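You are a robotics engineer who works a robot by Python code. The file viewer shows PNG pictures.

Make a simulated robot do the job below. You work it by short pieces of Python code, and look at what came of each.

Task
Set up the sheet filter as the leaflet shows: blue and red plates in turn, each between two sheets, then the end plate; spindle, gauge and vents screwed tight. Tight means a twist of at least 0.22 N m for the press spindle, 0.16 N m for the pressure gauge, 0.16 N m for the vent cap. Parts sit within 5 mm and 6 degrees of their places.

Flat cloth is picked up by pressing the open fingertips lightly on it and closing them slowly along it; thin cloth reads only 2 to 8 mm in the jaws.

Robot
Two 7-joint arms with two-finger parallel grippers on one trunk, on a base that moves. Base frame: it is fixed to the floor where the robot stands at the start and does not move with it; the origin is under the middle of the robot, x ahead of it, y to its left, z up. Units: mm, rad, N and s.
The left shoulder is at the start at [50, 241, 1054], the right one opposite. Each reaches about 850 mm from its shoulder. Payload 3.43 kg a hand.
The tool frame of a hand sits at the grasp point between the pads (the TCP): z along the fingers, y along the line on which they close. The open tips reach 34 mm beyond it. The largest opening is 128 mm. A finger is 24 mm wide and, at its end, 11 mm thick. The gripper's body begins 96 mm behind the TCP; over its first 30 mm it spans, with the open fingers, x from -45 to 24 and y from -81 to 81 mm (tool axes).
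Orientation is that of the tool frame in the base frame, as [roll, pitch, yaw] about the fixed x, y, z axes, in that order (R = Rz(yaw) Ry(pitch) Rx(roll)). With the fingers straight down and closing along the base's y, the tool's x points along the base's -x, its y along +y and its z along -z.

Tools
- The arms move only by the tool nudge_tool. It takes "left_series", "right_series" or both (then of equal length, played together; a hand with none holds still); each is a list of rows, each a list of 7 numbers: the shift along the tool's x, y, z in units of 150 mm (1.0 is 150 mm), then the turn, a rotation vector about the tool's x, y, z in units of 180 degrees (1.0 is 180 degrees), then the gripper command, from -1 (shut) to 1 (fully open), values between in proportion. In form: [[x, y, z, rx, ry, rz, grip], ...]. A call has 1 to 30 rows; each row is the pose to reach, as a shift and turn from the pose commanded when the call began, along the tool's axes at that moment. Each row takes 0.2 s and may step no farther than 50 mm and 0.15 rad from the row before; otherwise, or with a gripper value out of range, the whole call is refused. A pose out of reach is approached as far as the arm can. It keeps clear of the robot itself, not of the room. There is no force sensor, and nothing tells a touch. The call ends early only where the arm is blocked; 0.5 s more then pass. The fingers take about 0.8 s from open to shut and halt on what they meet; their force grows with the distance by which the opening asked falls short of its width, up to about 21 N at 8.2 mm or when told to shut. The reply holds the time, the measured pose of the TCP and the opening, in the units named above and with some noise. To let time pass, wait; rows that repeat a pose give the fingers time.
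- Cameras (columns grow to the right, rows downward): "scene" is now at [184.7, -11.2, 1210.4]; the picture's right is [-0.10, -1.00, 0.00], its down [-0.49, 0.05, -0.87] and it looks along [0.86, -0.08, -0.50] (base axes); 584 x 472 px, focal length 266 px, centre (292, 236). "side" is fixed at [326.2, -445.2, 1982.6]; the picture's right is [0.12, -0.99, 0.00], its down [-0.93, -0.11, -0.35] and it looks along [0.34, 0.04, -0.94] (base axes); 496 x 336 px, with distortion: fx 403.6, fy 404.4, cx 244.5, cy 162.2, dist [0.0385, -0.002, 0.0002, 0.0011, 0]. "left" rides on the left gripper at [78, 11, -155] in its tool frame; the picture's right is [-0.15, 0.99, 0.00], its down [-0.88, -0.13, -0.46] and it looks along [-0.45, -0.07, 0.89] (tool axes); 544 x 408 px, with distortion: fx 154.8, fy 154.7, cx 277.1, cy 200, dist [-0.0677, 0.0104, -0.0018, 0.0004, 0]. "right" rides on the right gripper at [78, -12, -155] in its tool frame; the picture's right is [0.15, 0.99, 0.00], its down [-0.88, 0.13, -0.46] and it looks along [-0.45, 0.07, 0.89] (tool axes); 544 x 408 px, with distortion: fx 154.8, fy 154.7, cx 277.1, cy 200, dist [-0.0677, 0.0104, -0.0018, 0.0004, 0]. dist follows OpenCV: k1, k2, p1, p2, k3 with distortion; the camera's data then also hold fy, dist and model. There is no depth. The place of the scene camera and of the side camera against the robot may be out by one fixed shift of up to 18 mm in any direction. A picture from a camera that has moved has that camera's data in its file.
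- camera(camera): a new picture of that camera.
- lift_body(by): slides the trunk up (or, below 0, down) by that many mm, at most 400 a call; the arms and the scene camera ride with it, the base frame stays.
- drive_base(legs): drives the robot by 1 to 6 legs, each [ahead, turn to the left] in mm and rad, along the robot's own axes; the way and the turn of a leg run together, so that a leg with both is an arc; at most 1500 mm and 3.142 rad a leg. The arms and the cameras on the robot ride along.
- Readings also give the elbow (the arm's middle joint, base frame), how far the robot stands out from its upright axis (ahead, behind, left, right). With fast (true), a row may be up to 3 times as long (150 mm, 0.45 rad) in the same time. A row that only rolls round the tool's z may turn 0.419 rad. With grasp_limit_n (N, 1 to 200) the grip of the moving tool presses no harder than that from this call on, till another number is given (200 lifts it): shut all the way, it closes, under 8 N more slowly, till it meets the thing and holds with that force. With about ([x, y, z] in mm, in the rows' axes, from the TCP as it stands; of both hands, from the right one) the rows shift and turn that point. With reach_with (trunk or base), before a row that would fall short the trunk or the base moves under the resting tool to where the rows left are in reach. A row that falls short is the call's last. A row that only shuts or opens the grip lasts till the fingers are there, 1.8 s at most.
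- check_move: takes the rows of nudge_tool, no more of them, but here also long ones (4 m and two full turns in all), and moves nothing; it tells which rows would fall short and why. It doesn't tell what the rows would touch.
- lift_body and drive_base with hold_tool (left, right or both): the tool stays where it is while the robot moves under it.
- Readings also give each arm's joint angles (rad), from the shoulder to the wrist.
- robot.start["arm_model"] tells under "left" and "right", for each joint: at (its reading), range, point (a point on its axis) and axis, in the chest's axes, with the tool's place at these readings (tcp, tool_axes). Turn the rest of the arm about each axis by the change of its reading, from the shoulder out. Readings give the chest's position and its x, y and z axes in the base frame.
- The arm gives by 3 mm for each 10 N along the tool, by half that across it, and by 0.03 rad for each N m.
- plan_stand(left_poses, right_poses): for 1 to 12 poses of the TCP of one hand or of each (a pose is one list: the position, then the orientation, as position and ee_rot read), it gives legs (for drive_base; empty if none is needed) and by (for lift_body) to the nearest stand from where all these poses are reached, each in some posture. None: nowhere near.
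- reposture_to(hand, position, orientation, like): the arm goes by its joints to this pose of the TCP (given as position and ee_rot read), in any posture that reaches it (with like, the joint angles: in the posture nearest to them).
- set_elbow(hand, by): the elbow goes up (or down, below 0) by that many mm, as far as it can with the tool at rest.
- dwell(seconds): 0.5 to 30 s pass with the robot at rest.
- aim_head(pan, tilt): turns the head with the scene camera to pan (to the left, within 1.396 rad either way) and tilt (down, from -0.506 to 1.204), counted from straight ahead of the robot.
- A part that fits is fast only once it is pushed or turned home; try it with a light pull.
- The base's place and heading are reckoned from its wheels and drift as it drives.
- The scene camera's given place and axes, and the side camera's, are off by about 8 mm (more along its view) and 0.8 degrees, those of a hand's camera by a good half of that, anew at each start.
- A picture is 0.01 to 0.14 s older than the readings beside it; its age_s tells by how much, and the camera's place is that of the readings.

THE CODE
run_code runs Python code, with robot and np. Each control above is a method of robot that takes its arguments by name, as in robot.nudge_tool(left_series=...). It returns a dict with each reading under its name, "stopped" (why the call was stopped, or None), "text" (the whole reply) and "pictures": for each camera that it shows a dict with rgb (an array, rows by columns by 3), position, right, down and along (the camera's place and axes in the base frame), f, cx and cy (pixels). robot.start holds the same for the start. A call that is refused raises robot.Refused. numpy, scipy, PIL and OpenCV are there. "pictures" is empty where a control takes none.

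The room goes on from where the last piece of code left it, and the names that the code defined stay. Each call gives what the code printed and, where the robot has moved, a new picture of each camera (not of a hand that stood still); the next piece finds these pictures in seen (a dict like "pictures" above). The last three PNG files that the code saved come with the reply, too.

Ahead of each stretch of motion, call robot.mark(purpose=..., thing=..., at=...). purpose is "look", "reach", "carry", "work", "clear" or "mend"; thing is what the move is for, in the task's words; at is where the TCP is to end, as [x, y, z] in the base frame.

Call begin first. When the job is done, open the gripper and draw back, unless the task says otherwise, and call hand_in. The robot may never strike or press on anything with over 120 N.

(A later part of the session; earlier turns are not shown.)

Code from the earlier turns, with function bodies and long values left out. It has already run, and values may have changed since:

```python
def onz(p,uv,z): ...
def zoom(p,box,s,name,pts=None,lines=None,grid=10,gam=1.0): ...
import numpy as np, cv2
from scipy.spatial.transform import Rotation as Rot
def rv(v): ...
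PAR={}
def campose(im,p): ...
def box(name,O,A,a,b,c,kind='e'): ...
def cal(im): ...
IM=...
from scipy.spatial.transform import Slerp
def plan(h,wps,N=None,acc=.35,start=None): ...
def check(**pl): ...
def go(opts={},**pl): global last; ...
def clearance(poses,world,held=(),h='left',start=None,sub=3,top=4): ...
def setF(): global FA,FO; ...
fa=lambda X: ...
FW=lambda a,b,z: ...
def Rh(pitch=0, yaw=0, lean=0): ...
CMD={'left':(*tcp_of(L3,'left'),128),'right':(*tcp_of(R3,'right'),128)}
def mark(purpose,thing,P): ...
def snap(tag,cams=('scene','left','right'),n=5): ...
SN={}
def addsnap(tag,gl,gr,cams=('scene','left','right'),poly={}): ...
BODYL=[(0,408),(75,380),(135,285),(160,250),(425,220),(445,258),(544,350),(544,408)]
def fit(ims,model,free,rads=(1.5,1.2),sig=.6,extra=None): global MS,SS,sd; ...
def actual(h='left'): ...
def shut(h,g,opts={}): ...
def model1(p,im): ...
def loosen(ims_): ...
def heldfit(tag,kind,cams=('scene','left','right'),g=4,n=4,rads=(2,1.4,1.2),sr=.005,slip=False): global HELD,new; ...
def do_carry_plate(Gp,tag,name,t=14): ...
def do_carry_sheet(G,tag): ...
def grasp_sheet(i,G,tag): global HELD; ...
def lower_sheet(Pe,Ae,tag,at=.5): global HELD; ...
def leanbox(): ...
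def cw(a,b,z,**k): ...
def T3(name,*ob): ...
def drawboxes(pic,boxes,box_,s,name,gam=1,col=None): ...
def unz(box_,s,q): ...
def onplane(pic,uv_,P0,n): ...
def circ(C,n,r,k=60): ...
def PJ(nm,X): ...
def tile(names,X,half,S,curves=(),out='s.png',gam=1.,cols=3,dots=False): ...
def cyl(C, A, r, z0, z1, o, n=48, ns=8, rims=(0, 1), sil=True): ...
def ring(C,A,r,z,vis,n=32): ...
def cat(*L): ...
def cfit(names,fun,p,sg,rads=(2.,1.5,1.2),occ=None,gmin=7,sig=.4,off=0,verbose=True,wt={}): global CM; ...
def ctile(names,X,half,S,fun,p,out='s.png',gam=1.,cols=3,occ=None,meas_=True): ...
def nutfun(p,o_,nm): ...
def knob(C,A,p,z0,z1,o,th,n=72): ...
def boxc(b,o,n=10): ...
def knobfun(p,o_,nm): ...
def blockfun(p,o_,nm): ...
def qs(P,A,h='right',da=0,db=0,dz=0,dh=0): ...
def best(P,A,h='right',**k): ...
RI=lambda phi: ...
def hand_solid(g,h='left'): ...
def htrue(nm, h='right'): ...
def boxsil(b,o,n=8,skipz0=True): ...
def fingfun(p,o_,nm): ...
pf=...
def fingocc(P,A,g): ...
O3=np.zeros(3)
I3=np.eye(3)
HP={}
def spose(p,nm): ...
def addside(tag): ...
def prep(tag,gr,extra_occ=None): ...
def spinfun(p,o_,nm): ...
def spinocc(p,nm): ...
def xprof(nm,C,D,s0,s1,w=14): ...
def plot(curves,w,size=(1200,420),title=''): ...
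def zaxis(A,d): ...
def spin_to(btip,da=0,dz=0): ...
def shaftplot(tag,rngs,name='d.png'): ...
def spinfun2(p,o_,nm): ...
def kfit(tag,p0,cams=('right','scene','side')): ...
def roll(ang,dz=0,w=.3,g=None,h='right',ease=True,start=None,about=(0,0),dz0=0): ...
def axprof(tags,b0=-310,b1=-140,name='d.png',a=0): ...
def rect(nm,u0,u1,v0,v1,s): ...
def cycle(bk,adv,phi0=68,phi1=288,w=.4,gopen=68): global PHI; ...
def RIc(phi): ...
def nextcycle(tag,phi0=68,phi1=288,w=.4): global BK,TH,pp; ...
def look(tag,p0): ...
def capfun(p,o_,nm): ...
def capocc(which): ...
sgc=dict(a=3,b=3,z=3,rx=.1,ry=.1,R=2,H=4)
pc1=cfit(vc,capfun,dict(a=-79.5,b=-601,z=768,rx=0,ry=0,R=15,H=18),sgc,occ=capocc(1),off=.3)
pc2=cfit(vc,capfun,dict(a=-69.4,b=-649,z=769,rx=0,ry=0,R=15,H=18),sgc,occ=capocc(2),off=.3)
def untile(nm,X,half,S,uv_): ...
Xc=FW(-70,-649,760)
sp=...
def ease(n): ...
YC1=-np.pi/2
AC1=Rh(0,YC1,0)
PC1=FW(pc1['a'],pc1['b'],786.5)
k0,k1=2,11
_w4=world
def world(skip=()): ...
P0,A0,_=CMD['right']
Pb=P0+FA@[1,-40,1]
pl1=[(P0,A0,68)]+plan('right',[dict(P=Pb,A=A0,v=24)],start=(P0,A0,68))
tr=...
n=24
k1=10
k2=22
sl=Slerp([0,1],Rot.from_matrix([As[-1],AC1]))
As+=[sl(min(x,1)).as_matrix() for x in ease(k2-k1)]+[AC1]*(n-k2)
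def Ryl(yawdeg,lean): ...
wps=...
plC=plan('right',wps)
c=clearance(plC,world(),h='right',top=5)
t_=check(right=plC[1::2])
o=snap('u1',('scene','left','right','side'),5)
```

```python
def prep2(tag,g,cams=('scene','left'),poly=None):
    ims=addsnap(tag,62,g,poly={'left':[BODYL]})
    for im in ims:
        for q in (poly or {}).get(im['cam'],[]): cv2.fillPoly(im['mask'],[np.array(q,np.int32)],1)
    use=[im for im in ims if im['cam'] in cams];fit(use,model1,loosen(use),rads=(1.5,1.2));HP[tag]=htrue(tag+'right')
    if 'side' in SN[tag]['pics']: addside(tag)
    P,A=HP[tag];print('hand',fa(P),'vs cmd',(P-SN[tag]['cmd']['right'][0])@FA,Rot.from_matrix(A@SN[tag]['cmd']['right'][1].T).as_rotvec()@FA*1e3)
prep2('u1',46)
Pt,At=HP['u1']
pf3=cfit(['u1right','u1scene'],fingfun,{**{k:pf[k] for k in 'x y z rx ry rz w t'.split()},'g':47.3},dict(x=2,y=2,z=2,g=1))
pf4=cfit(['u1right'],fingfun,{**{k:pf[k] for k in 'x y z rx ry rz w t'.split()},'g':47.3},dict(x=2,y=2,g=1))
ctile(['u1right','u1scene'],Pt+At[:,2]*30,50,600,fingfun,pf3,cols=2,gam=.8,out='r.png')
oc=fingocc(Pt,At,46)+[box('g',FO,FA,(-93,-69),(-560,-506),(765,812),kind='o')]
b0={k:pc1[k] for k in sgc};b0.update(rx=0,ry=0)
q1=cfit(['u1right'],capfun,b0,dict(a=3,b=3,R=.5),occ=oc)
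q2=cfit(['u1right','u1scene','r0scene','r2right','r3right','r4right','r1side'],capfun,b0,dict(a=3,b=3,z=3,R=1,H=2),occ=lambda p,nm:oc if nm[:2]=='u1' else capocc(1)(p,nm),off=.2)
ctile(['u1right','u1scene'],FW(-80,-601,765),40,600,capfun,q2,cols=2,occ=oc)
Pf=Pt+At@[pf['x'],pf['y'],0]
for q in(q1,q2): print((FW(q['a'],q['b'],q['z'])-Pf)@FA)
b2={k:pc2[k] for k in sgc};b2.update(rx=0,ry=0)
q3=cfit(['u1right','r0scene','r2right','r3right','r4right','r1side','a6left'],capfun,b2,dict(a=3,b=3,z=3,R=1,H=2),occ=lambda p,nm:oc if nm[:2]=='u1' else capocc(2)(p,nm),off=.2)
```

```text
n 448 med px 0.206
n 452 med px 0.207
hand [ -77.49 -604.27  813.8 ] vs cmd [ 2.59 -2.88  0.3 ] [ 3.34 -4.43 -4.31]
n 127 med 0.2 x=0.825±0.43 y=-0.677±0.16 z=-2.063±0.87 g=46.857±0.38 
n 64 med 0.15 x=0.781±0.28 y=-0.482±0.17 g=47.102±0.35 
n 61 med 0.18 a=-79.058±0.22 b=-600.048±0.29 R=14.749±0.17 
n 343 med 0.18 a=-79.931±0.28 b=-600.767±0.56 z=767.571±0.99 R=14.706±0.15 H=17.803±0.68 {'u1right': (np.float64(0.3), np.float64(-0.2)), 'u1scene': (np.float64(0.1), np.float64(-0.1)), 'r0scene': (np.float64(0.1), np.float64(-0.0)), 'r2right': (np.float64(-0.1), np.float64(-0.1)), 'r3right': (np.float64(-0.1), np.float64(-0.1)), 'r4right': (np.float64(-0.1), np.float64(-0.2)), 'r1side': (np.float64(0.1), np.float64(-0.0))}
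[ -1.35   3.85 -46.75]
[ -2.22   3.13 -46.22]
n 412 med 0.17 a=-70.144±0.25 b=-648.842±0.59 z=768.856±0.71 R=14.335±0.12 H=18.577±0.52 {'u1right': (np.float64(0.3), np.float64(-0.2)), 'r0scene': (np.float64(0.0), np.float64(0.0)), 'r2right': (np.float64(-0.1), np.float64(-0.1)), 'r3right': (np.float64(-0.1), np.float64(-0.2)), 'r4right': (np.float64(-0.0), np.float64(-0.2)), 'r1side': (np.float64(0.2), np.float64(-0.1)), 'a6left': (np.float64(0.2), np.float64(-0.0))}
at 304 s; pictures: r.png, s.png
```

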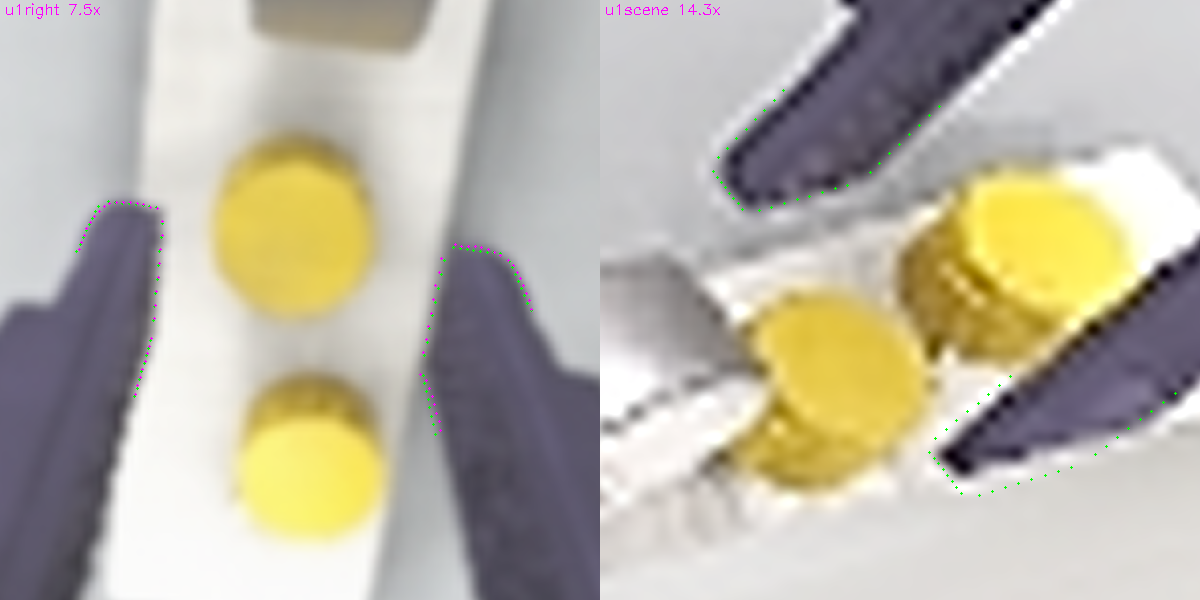

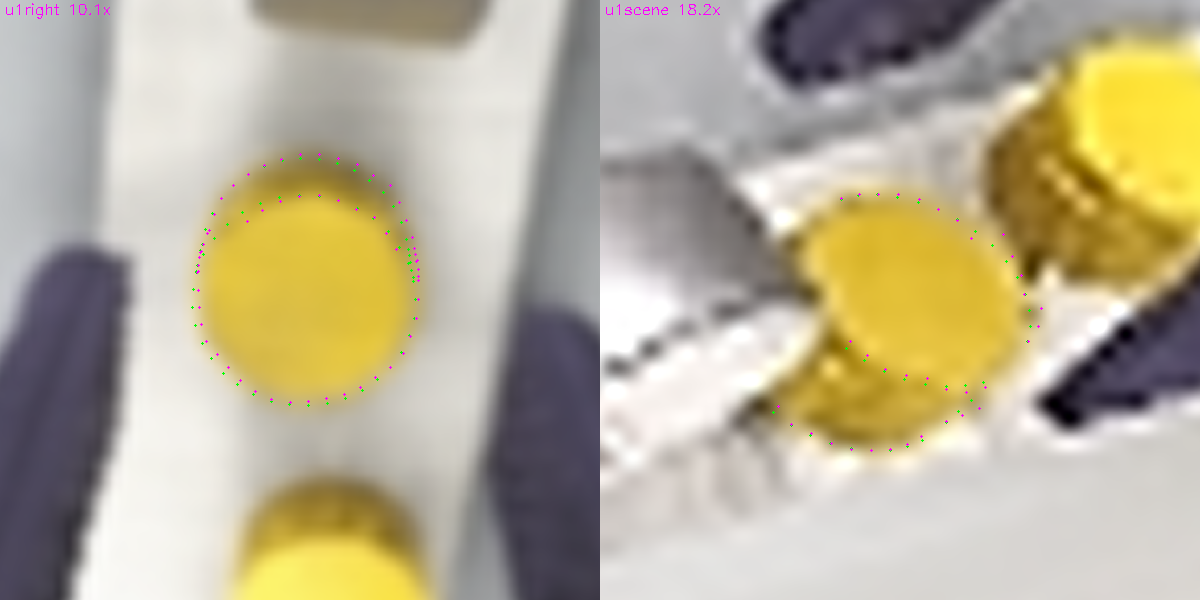

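```python
P1=CMD['right'][0]+FA@[-1.2,2.6,-27];A1=rv(FA@[-.002,.003,0])@AC1
mark('reach','vent cap',P1)
go(right=plan('right',[dict(P=P1,A=A1,v=16)]))
shut('right',0)
o=snap('u2',('scene','left','right','side'),5)
prep2('u2',29)
def cpose(p,nm):
    P,A=HP[nm[:2]];return P+A@[p['x'],p['y'],p['z']],A@rv([p['rx'],p['ry'],0])
def hcapfun(p,o_,nm):
    C,A=cpose(p,nm);return cyl(C,A,p['R'],-p['H'],0,o_,n=48,ns=5)   # C: middle of the cap's underside
def hcapocc(p,nm):
    P,A=HP[nm[:2]];return [box('t',P,A,(-13,13),(s_*(p['R']-.7),s_*(p['R']+22)),(-96,35),kind='o') for s_ in(-1,1)]+[box('g',FO,FA,(-93,-69),(-560,-506),(765,812),kind='o')]
hc=cfit(['u2right'],hcapfun,dict(x=0,y=0,z=HP['u2'][0][2]-749.9,rx=0,ry=0,R=14.7,H=18),dict(x=3,y=2,R=.3),occ=hcapocc)
ctile(['u2right','u2scene'],cpose(hc,'u2')[0],40,600,hcapfun,hc,cols=2,occ=hcapocc)
```

```text
right t 305.3 at [ -79.14 -601.24  787.1 ] err [ 2.15 -2.45  0.6 ] rot [-5.   -0.4  -2.96] open 46.3 q [ 1.25  1.52 -1.9   1.61 -1.63  0.93 -1.45] chest 1222.0
right t 306.3 at [ -79.35 -601.17  787.1 ] err [ 1.93 -2.38  0.6 ] rot [-5.   -0.4  -2.96] open 29.4 q [ 1.25  1.52 -1.9   1.61 -1.63  0.93 -1.45] chest 1222.0
n 451 med px 0.217
n 445 med px 0.201
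hand [ -78.02 -601.96  786.08] vs cmd [ 3.26 -3.17 -0.42] [-5.31 -3.46 -2.64]
n 61 med 0.16 x=1.729±0.24 y=-0.349±0.25 R=14.522±0.15
at 306 s; pictures: scene, right, side, s.png
```

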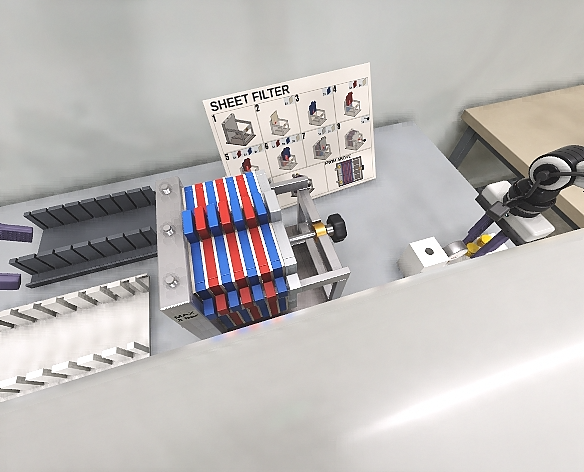

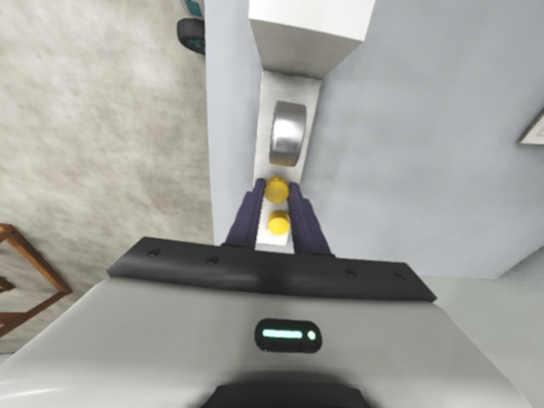

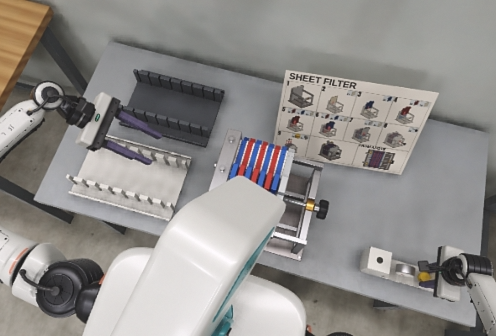

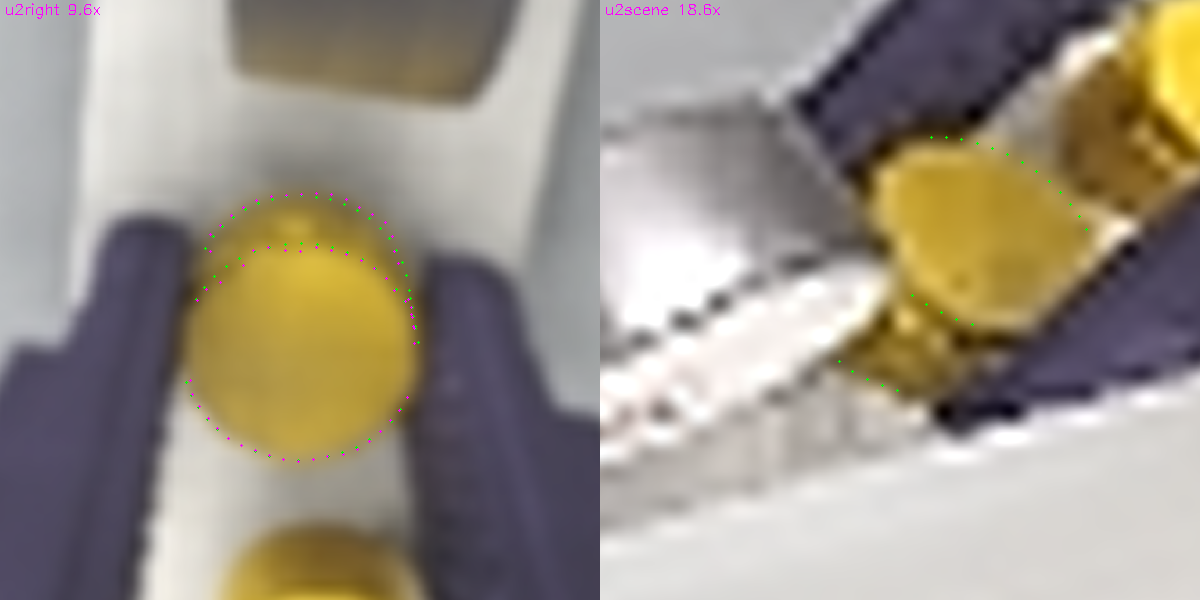

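```python
SB=19.1;SA=dict(near=-85.,mid=0.,far=85.)
heldC=[box('cap',O3,I3,(-21,17),(-15,15),(18,36.5))]
def carry_to(stud,yaw,hcx,zb,held,hover=7,lift=110,over=30):
    P0,A0,_=CMD['right'];A1=Rh(0,yaw,0);P1=FW(SA[stud],SB,1012.7+hover)-A1@[hcx[0],hcx[1],zb]
    y0=np.arctan2((A0[:,1]@FA)[0]*-1,(A0[:,1]@FA)[1]);Y=lambda f:Rh(0,y0+(yaw-y0)*f,0)
    zt=P1[2]+over
    wps=[dict(P=P0+[0,0,25],A=A0,v=25),dict(P=P0+[0,0,lift+30],A=Y(.08),r=70),dict(P=FW(SA[stud]*.3-25,-330,zt),A=Y(.5),r=130),dict(P=np.r_[P1[:2],zt+8],A=Y(.97),r=34),dict(P=P1+[0,0,4],A=A1,v=25),dict(P=P1,A=A1,v=10)]
    pl=plan('right',wps);return pl,P1,A1
plK,P1,A1=carry_to('far',.85,(1.7,-.35),36.2,heldC)
print(len(plK),clearance(plK,world(('cap1',)),heldC,h='right',top=6))
for P,A,g in plK[::3]: print(fa(P).round(),best(P,A)[:62])
print(check(right=plK[1::2]+[plK[-1]]+[(P1-[0,0,10],A1@rv([0,0,x]),0) for x in(0,1,2,3,4,5,5.5,5.7)]))
```

```text
22 [(('cap', 'strip'), 0.7, 0), (('tip', 'strip'), 3.2, 0), (('cap', 'stud'), 6.3, 21), (('tip', 'stud'), 8.8, 21), (('cap', 'table'), 11.7, 0), (('cap', 'cap2'), 13.1, 1)]
[ -81. -599.  795.] m 0.88 sw 108 q [-0.26  1.47 -0.27  1.64 -1.72  1.05 -1.46] #.
[ -79. -592.  901.] m 0.48 sw 84 q [-0.64  1.3   0.56  1.81 -1.8   1.53 -1.63] ...
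[ -52. -501.  984.] m 0.41 sw 88 q [-0.28  1.54  0.29  2.01 -1.59  1.6  -1.7 ] ...
[ -18. -388. 1048.] m 0.44 sw 96 q [ 2.15  1.23 -2.03  2.06 -1.37  1.57 -1.78] ...
[  15. -267. 1083.] m 0.55 sw 108 q [ 2.18  0.81 -2.    1.94 -1.18  1.46 -1.97] ..
[  47. -137. 1090.] m 0.60 sw 116 q [ 2.11  0.39 -1.93  1.66 -1.09  1.41 -2.27] ..
[  79.   -8. 1093.] m 0.40 sw 104 q [ 1.87 -0.   -1.66  1.18 -1.26  1.6  -2.65] ..
[  86.   21. 1056.] m 0.30 sw 96 q [ 1.73 -0.1  -1.58  1.08 -1.42  1.63 -2.81] ...
every row is in reach
at 306 s; pictures: scene, side
```

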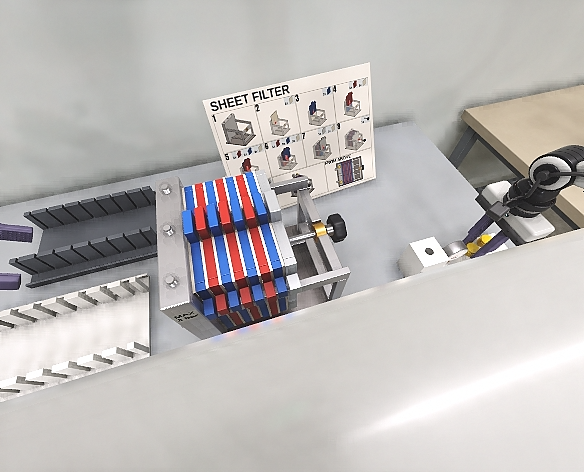

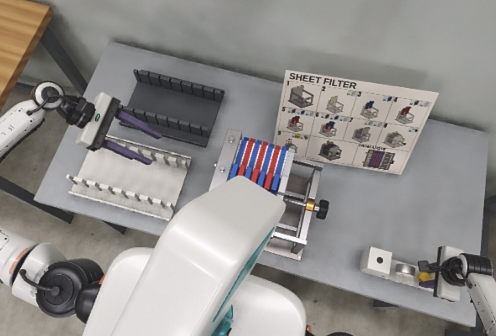

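```python
mark('carry','vent cap',P1-[0,0,9])
go(right=plK)
o=snap('u3',('scene','left','right','side'),5)
prep2('u3',29,cams=('scene','left','right'))
def hcapocc(p,nm):
    P,A=HP[nm[:2]];return [box('t',P,A,(-13,13),(s_*(p['R']-.7),s_*(p['R']+22)),(-96,35),kind='o') for s_ in(-1,1)]
def capshow(tag,p,X,cams=('right','scene','left')):
    ctile([tag+c for c in cams],X,35,450,hcapfun,p,cols=3,occ=hcapocc)
    tile([tag+c for c in cams],X,35,450,[circ(FW(fa(X)[0],SB,z),[0,0,1],6,16) for z in(1000.1,1012.7)],out='r.png',dots=True)
h3=cfit(['u3right','u3scene','u3left'],hcapfun,{k:hc[k] for k in 'x y z rx ry R H'.split()},dict(x=2,y=2,z=2,rx=.02,ry=.02,R=.2,H=.5),occ=hcapocc)
C,A=cpose(h3,'u3');print(fa(C),A[:,2]@FA*1e3)
capshow('u3',h3,FW(85,SB,1020))
```

```text
right t 311.2 at [  84.59   19.52 1055.8 ] err [-1.27 -1.09 -0.1 ] rot [-2.46 -1.29 -0.57] open 29.4 q [ 1.68 -0.1  -1.49  1.07 -1.51  1.68 -2.81] chest 1222.1
n 621 med px 0.236
n 614 med px 0.222
hand [  84.45   18.96 1055.34] vs cmd [-1.41 -1.65 -0.56] [-2.54  2.16 -1.02]
n 126 med 0.3 x=1.394±0.31 y=-0.695±0.33 z=36.209±0.45 rx=0.003±0.02 ry=0.019±0.02 R=14.612±0.13 H=18.191±0.39 
[  83.97   17.36 1019.13] [ -12.83  -19.03 -999.74]
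at 311 s; pictures: scene, right, side, s.png, r.png
```

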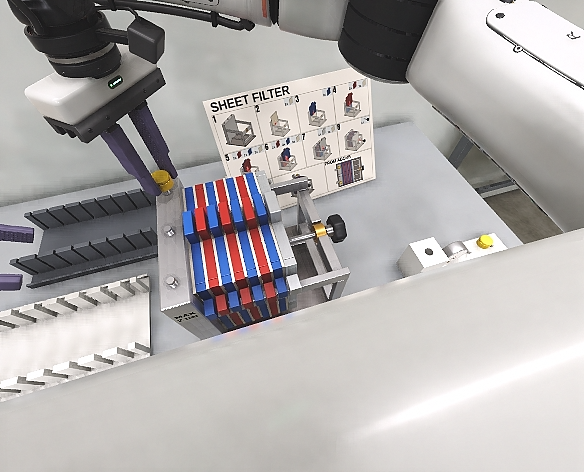

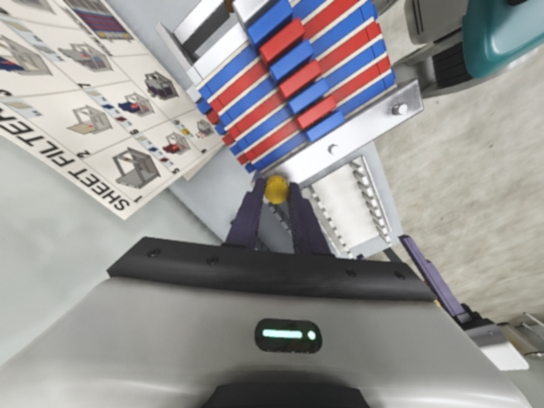

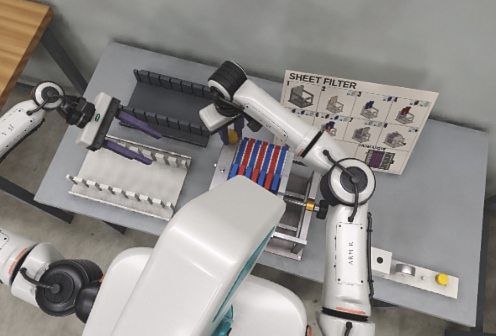

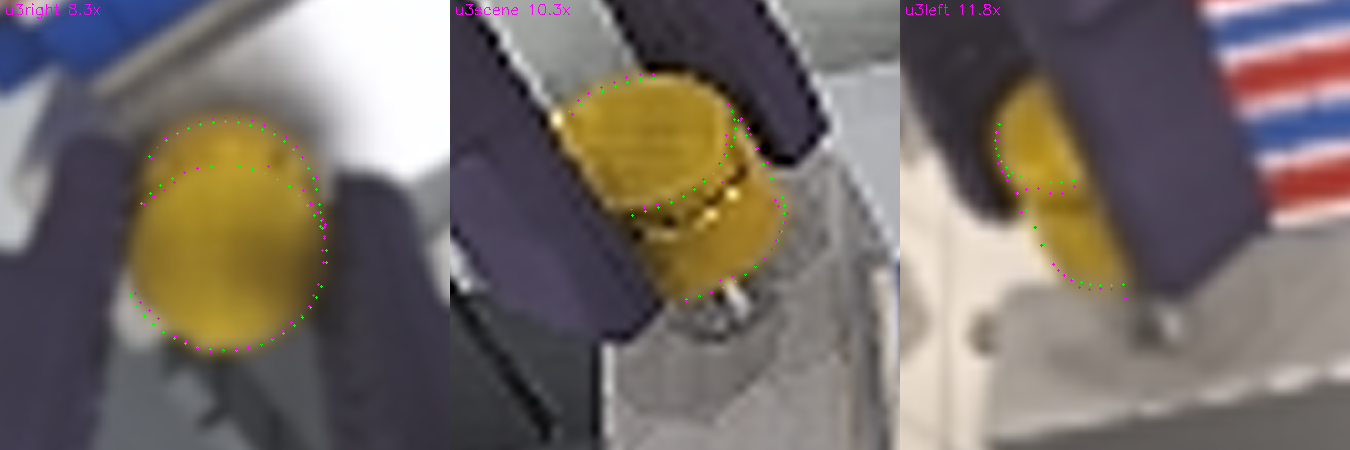

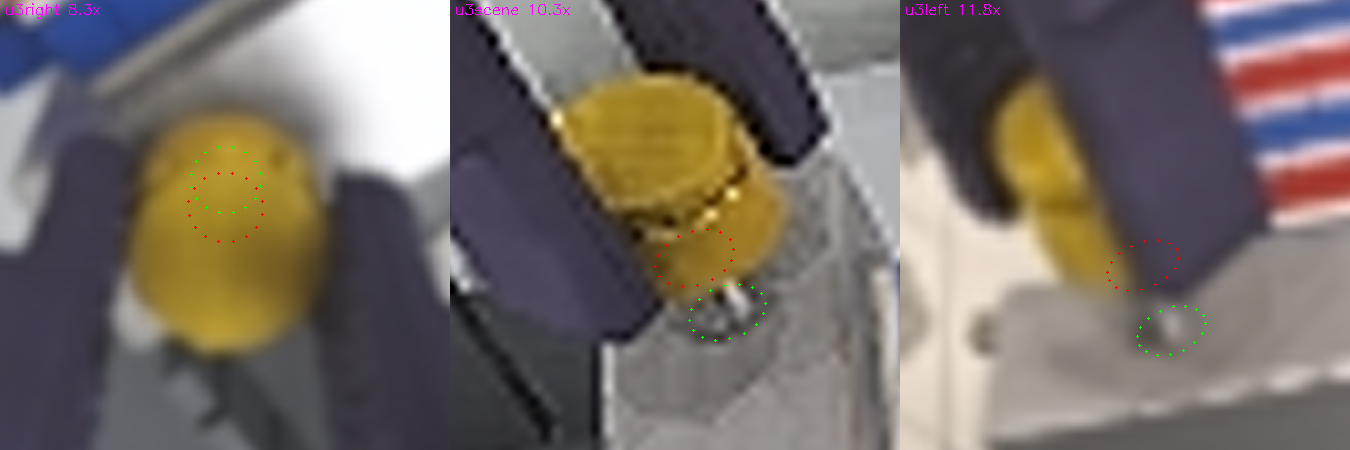

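```python
P0,A0,_=CMD['right'];Pm0=actual('right')[0]
d=FA@[1.0,1.8,0]
mark('carry','vent cap',P0+d-[0,0,10])
go(right=[(P0+d-[0,0,2],A0,0),(P0+d-[0,0,6.5],A0,0),(P0+d-[0,0,10],A0,0)])
Pm=actual('right')[0];print('moved',(Pm-Pm0)@FA,'cap bottom',1019.1+(Pm-Pm0)[2])
o=snap('u4',('scene','left','right'),5)
prep2('u4',29,cams=('scene','left','right'))
h4=cfit(['u4right','u4scene','u4left'],hcapfun,{k:hc[k] for k in 'x y z rx ry R H'.split()},dict(x=2,y=2,z=2,rx=.02,ry=.02,R=.2,H=.5),occ=hcapocc)
C,A=cpose(h4,'u4');print(fa(C),A[:,2]@FA*1e3)
capshow('u4',h4,FW(85,SB,1020))
```

```text
right t 312.2 at [  85.9    20.84 1047.1 ] err [-0.96 -1.56  1.2 ] rot [ 1.71  1.95 -2.57] open 29.4 q [ 1.66 -0.1  -1.5   1.07 -1.52  1.67 -2.81] chest 1222.1
moved [ 2.79  1.64 -7.09] cap bottom 1012.0144352378819
n 580 med px 0.237
n 573 med px 0.216
hand [  86.97   20.21 1048.2 ] vs cmd [ 0.11 -2.2   2.3 ] [ 1.47  3.92 -8.05]
n 124 med 0.26 x=1.909±0.34 y=-0.650±0.34 z=37.276±0.48 rx=0.001±0.02 ry=0.002±0.02 R=14.538±0.13 H=18.151±0.41 
[  86.04   18.41 1010.92] [  -5.11   -0.73 -999.99]
at 312 s; pictures: scene, right, side, s.png, r.png
```

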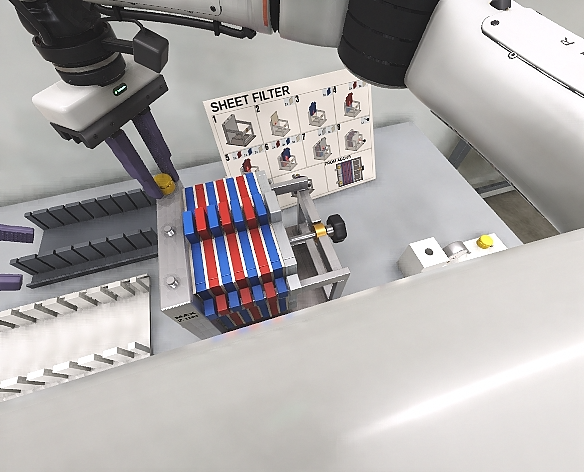

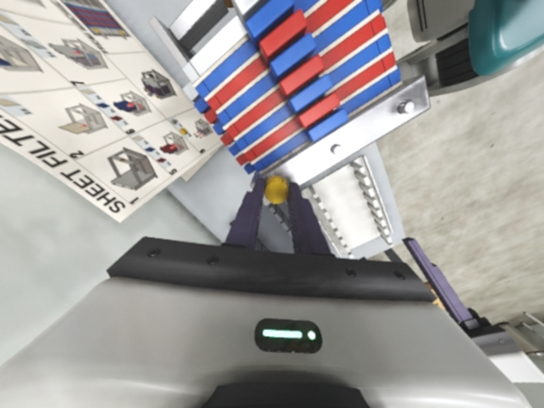

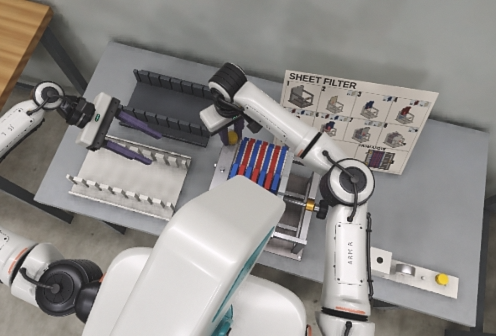

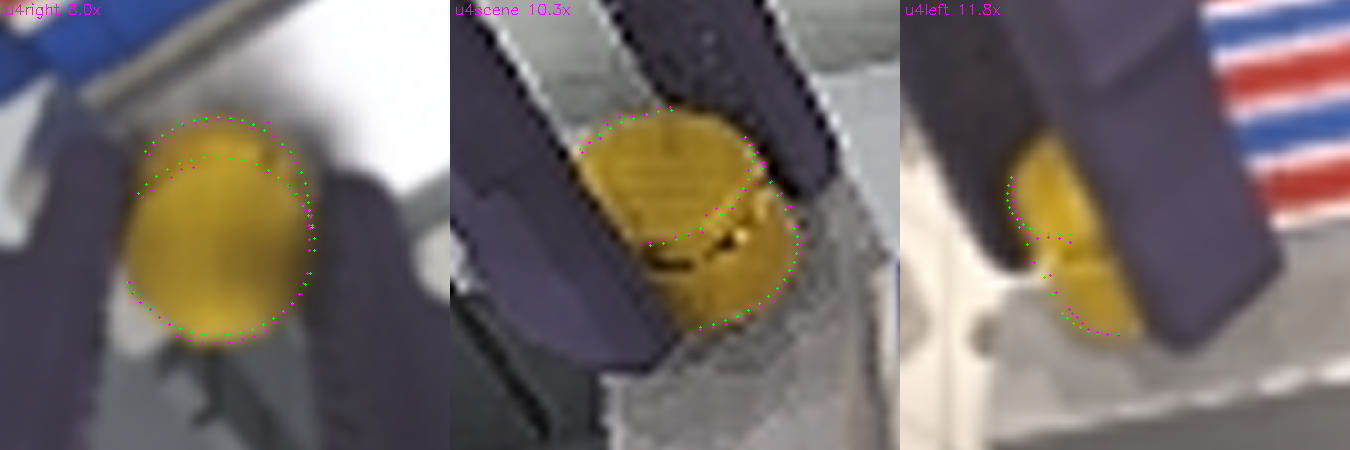

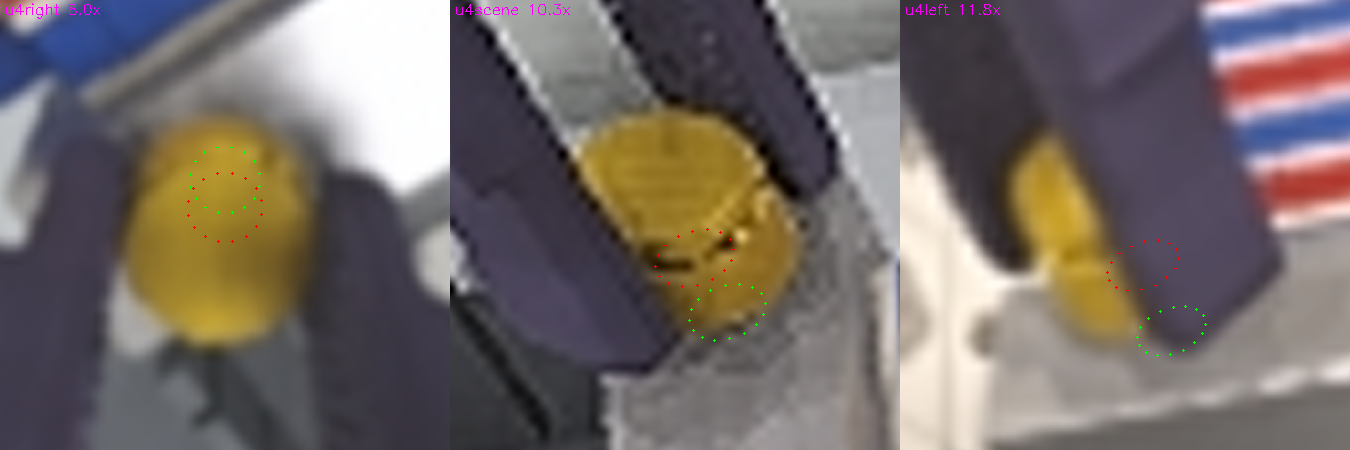

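```python
pl=roll(5.6,2.8,w=.35,about=(1.0,0))
pl=[(P+FA@[-.7,.5,0]*min(1,(i+1)/3),A,g) for i,(P,A,g) in enumerate(pl)]
print(len(pl),clearance(pl,world(),h='right'))
mark('work','vent cap',pl[-1][0])
go(right=pl)
def caplook(tag,X,p0,g=29):
    o=snap(tag,('scene','left','right'),5)
    prep2(tag,g,cams=('scene','left','right'))
    p=cfit([tag+c for c in('right','scene','left')],hcapfun,{k:p0[k] for k in 'x y z rx ry R H'.split()},dict(x=2,y=2,z=2.5,rx=.02,ry=.02,R=.2,H=.3),occ=hcapocc)
    C,A=cpose(p,tag);print('cap',fa(C),A[:,2]@FA*1e3);capshow(tag,p,X);return p
h5=caplook('u5',FW(85,SB,1015),hc)
```

```text
17 [(('tip', 'stud'), -4.0, 16), (('tip', 'head'), 9.0, 16), (('tip', 'pack'), 24.3, 14), (('finger', 'stud'), 33.0, 16)]
right t 316.0 at [  84.58   22.66 1042.7 ] err [-0.95 -0.5  -0.4 ] rot [-1.83  4.66  3.24] open 29.4 q [ 1.74 -0.1  -1.64  1.07 -1.38  1.58  2.77] chest 1222.1
n 550 med px 0.206
n 546 med px 0.201
hand [  85.65   20.96 1043.56] vs cmd [ 0.11 -2.2   0.46] [-2.24  5.57 -1.36]
n 135 med 0.19 x=1.749±0.26 y=-0.023±0.28 z=36.950±0.33 rx=0.007±0.02 ry=0.013±0.01 R=14.540±0.12 H=18.102±0.27 
cap [  85.39   19.12 1006.62] [   1.35  -15.79 -999.87]
at 316 s; pictures: scene, right, side, s.png, r.png
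```

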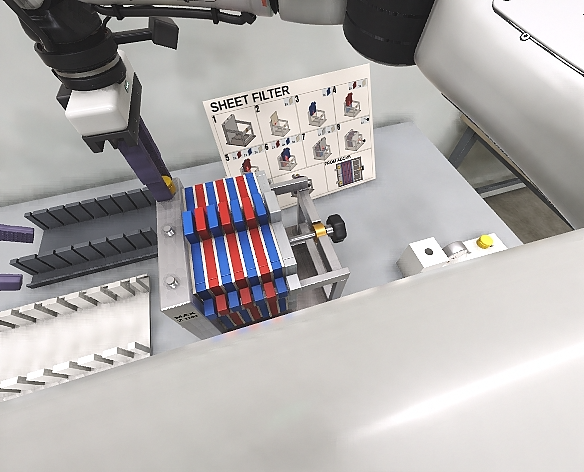

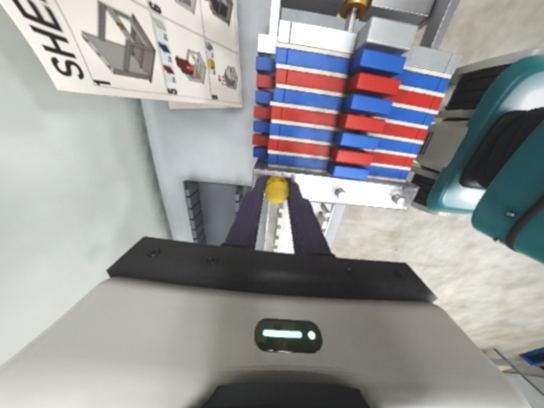

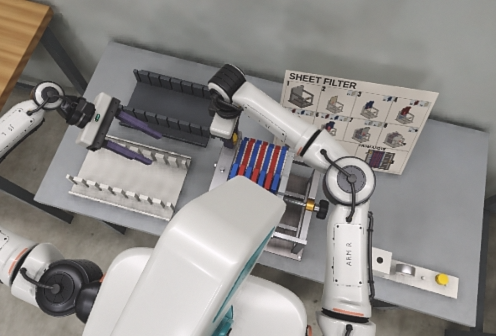

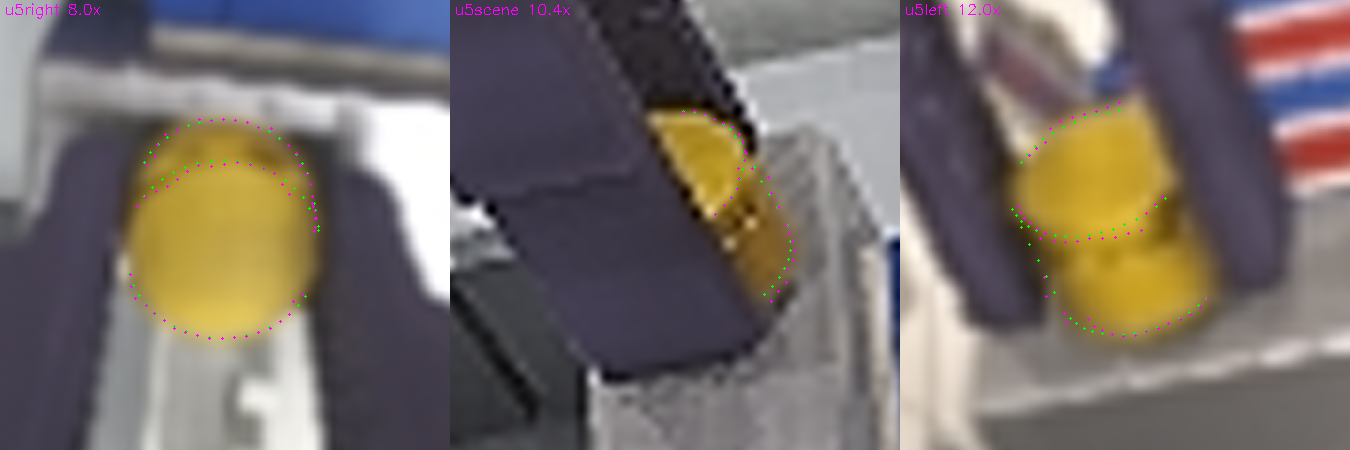

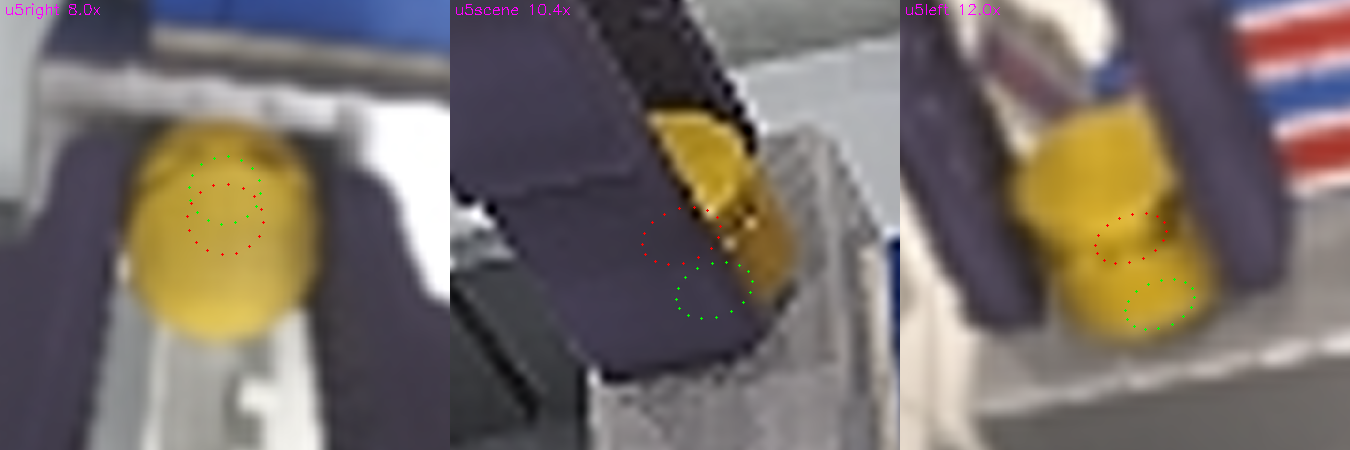

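```python
zoom(SN['u5']['pics']['scene'],(435,222,515,275),12,'s.png',grid=0,gam=1.5)
tile(['u5left','u5right','u3right','u1right'],FW(85,SB,1012),28,500,[],out='r.png',cols=2,gam=.8)
```

```text
at 316 s; pictures: s.png, r.png
```

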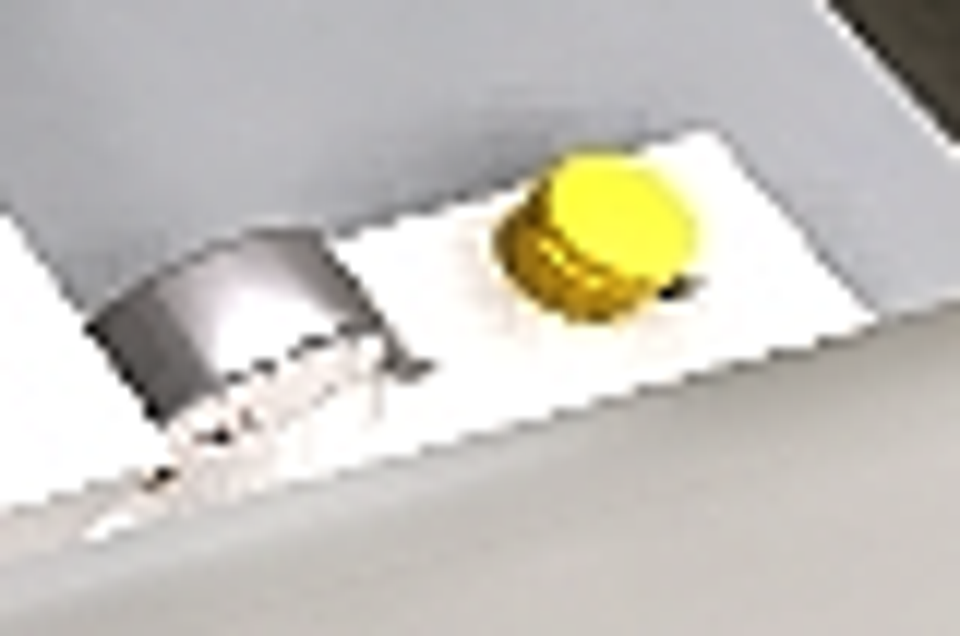

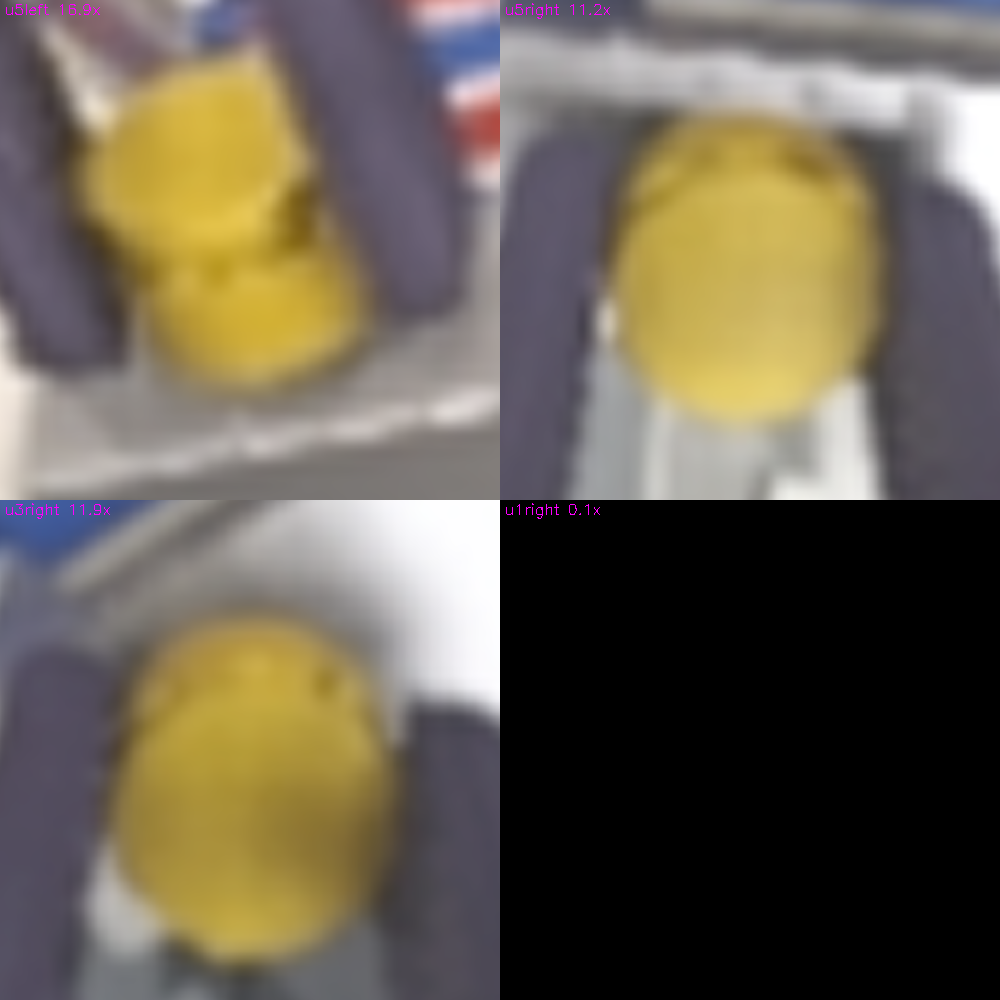

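```python
def windback(ang,g,Pc,thing,w=.41):
    P0,A0,_=CMD['right'];pl=[(P0,A0,g)];rr=roll(-ang,0,w=w,start=pl[-1],ease=False)
    pl+=[(P0+(Pc-P0)*(i+1)/len(rr),A,g) for i,(P,A,_) in enumerate(rr)]
    mark('work',thing,Pc);go(right=pl)
windback(5.6,42,FW(85.3,20.9,CMD['right'][0][2]-.3),'vent cap')
h6=caplook('u6',FW(85,SB,1015),hc,42)
tile(['S0','a4side','r1side'],FW(-75,-625,760),60,420,[circ(FW(-70,-649,768.5),[0,0,1],14.6,24)],out='d.png',dots=True)
```

```text
right t 319.9 at [  84.1    18.22 1043.1 ] err [-1.2  -2.68  0.3 ] rot [-0.39 -0.45  1.43] open 42.2 q [ 1.66 -0.09 -1.51  1.09 -1.52  1.66 -2.81] chest 1222.1
n 588 med px 0.246
n 578 med px 0.223
hand [  85.02   19.27 1043.31] vs cmd [-0.28 -1.63  0.51] [ 1.49  2.84 -2.65]
n 136 med 0.18 x=-0.296±0.32 y=-0.364±0.30 z=36.787±0.38 rx=0.004±0.02 ry=0.009±0.01 R=14.611±0.12 H=18.059±0.27 
cap [  85.39   19.3  1006.53] [  -5.75   -7.51 -999.96]
at 320 s; pictures: scene, right, side, s.png, r.png, d.png
```

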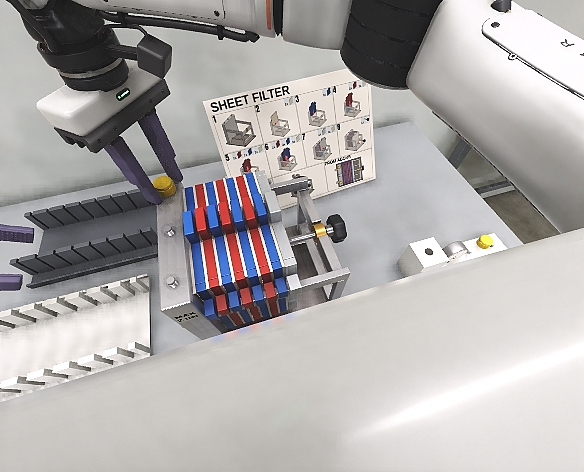

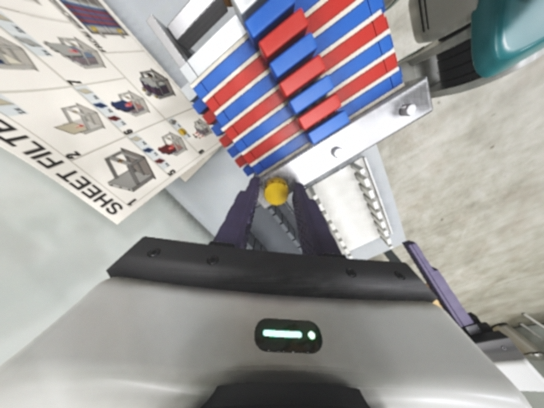

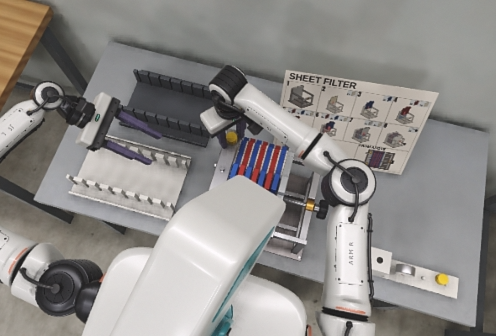

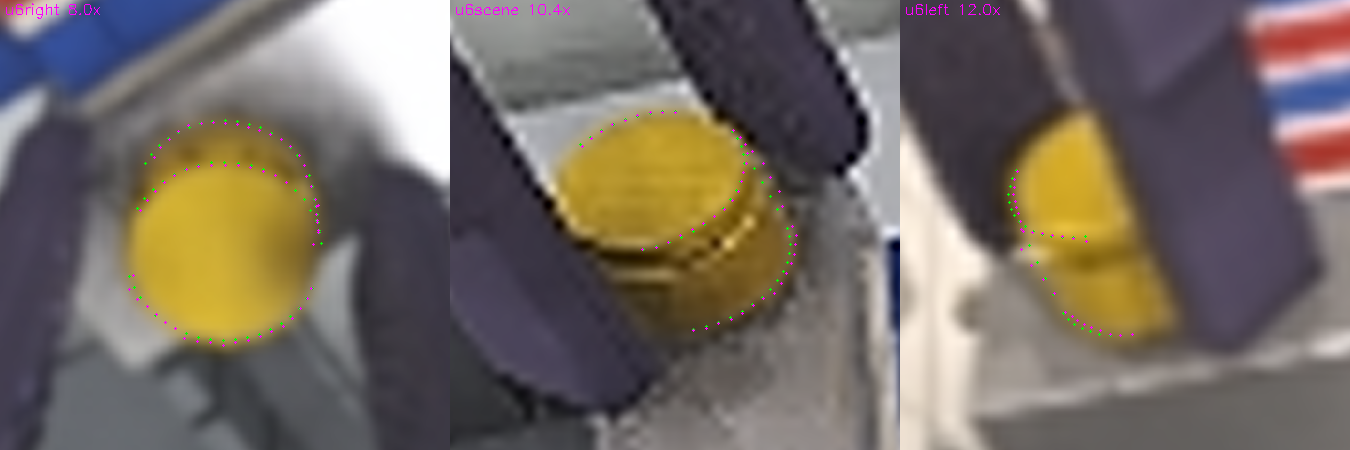

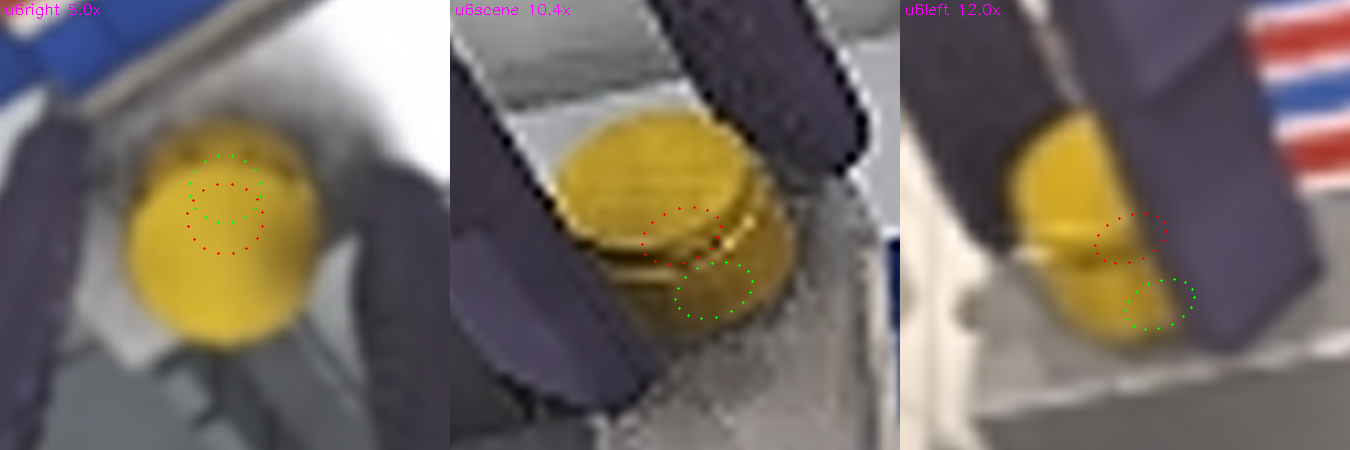

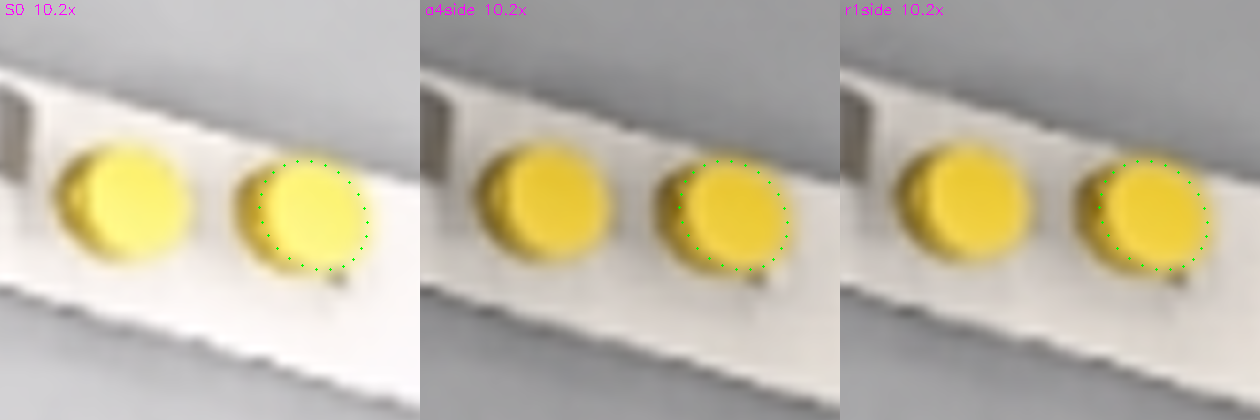

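```python
def stroke(ang,dz,about,thing,w=.35,opts={}):
    P0,A0,_=CMD['right'];pl=[(P0,A0,0)];pl+=roll(ang,dz,w=w,about=about,start=pl[-1])
    mark('work',thing,pl[-1][0]);go(opts,right=pl)
stroke(5.6,4.2,(-.9,0),'vent cap')
h7=caplook('u7',FW(85,SB,1015),hc)
```

```text
right t 324.4 at [  85.17   19.71 1042.3 ] err [-0.69 -0.97  3.7 ] rot [ 1.1   2.55 -3.76] open 29.0 q [ 1.73 -0.09 -1.63  1.08 -1.39  1.58  2.79] chest 1221.7
n 509 med px 0.216
n 521 med px 0.211
hand [  85.06   18.97 1040.95] vs cmd [-0.8  -1.71  2.35] [-2.39  3.55 -7.43]
n 137 med 0.21 x=-0.129±0.27 y=-0.394±0.31 z=35.766±0.32 rx=0.001±0.02 ry=0.017±0.01 R=14.519±0.12 H=18.021±0.27 
cap [  85.33   19.   1005.18] [  -3.27  -19.61 -999.8 ]
at 324 s; pictures: scene, right, side, s.png, r.png
```

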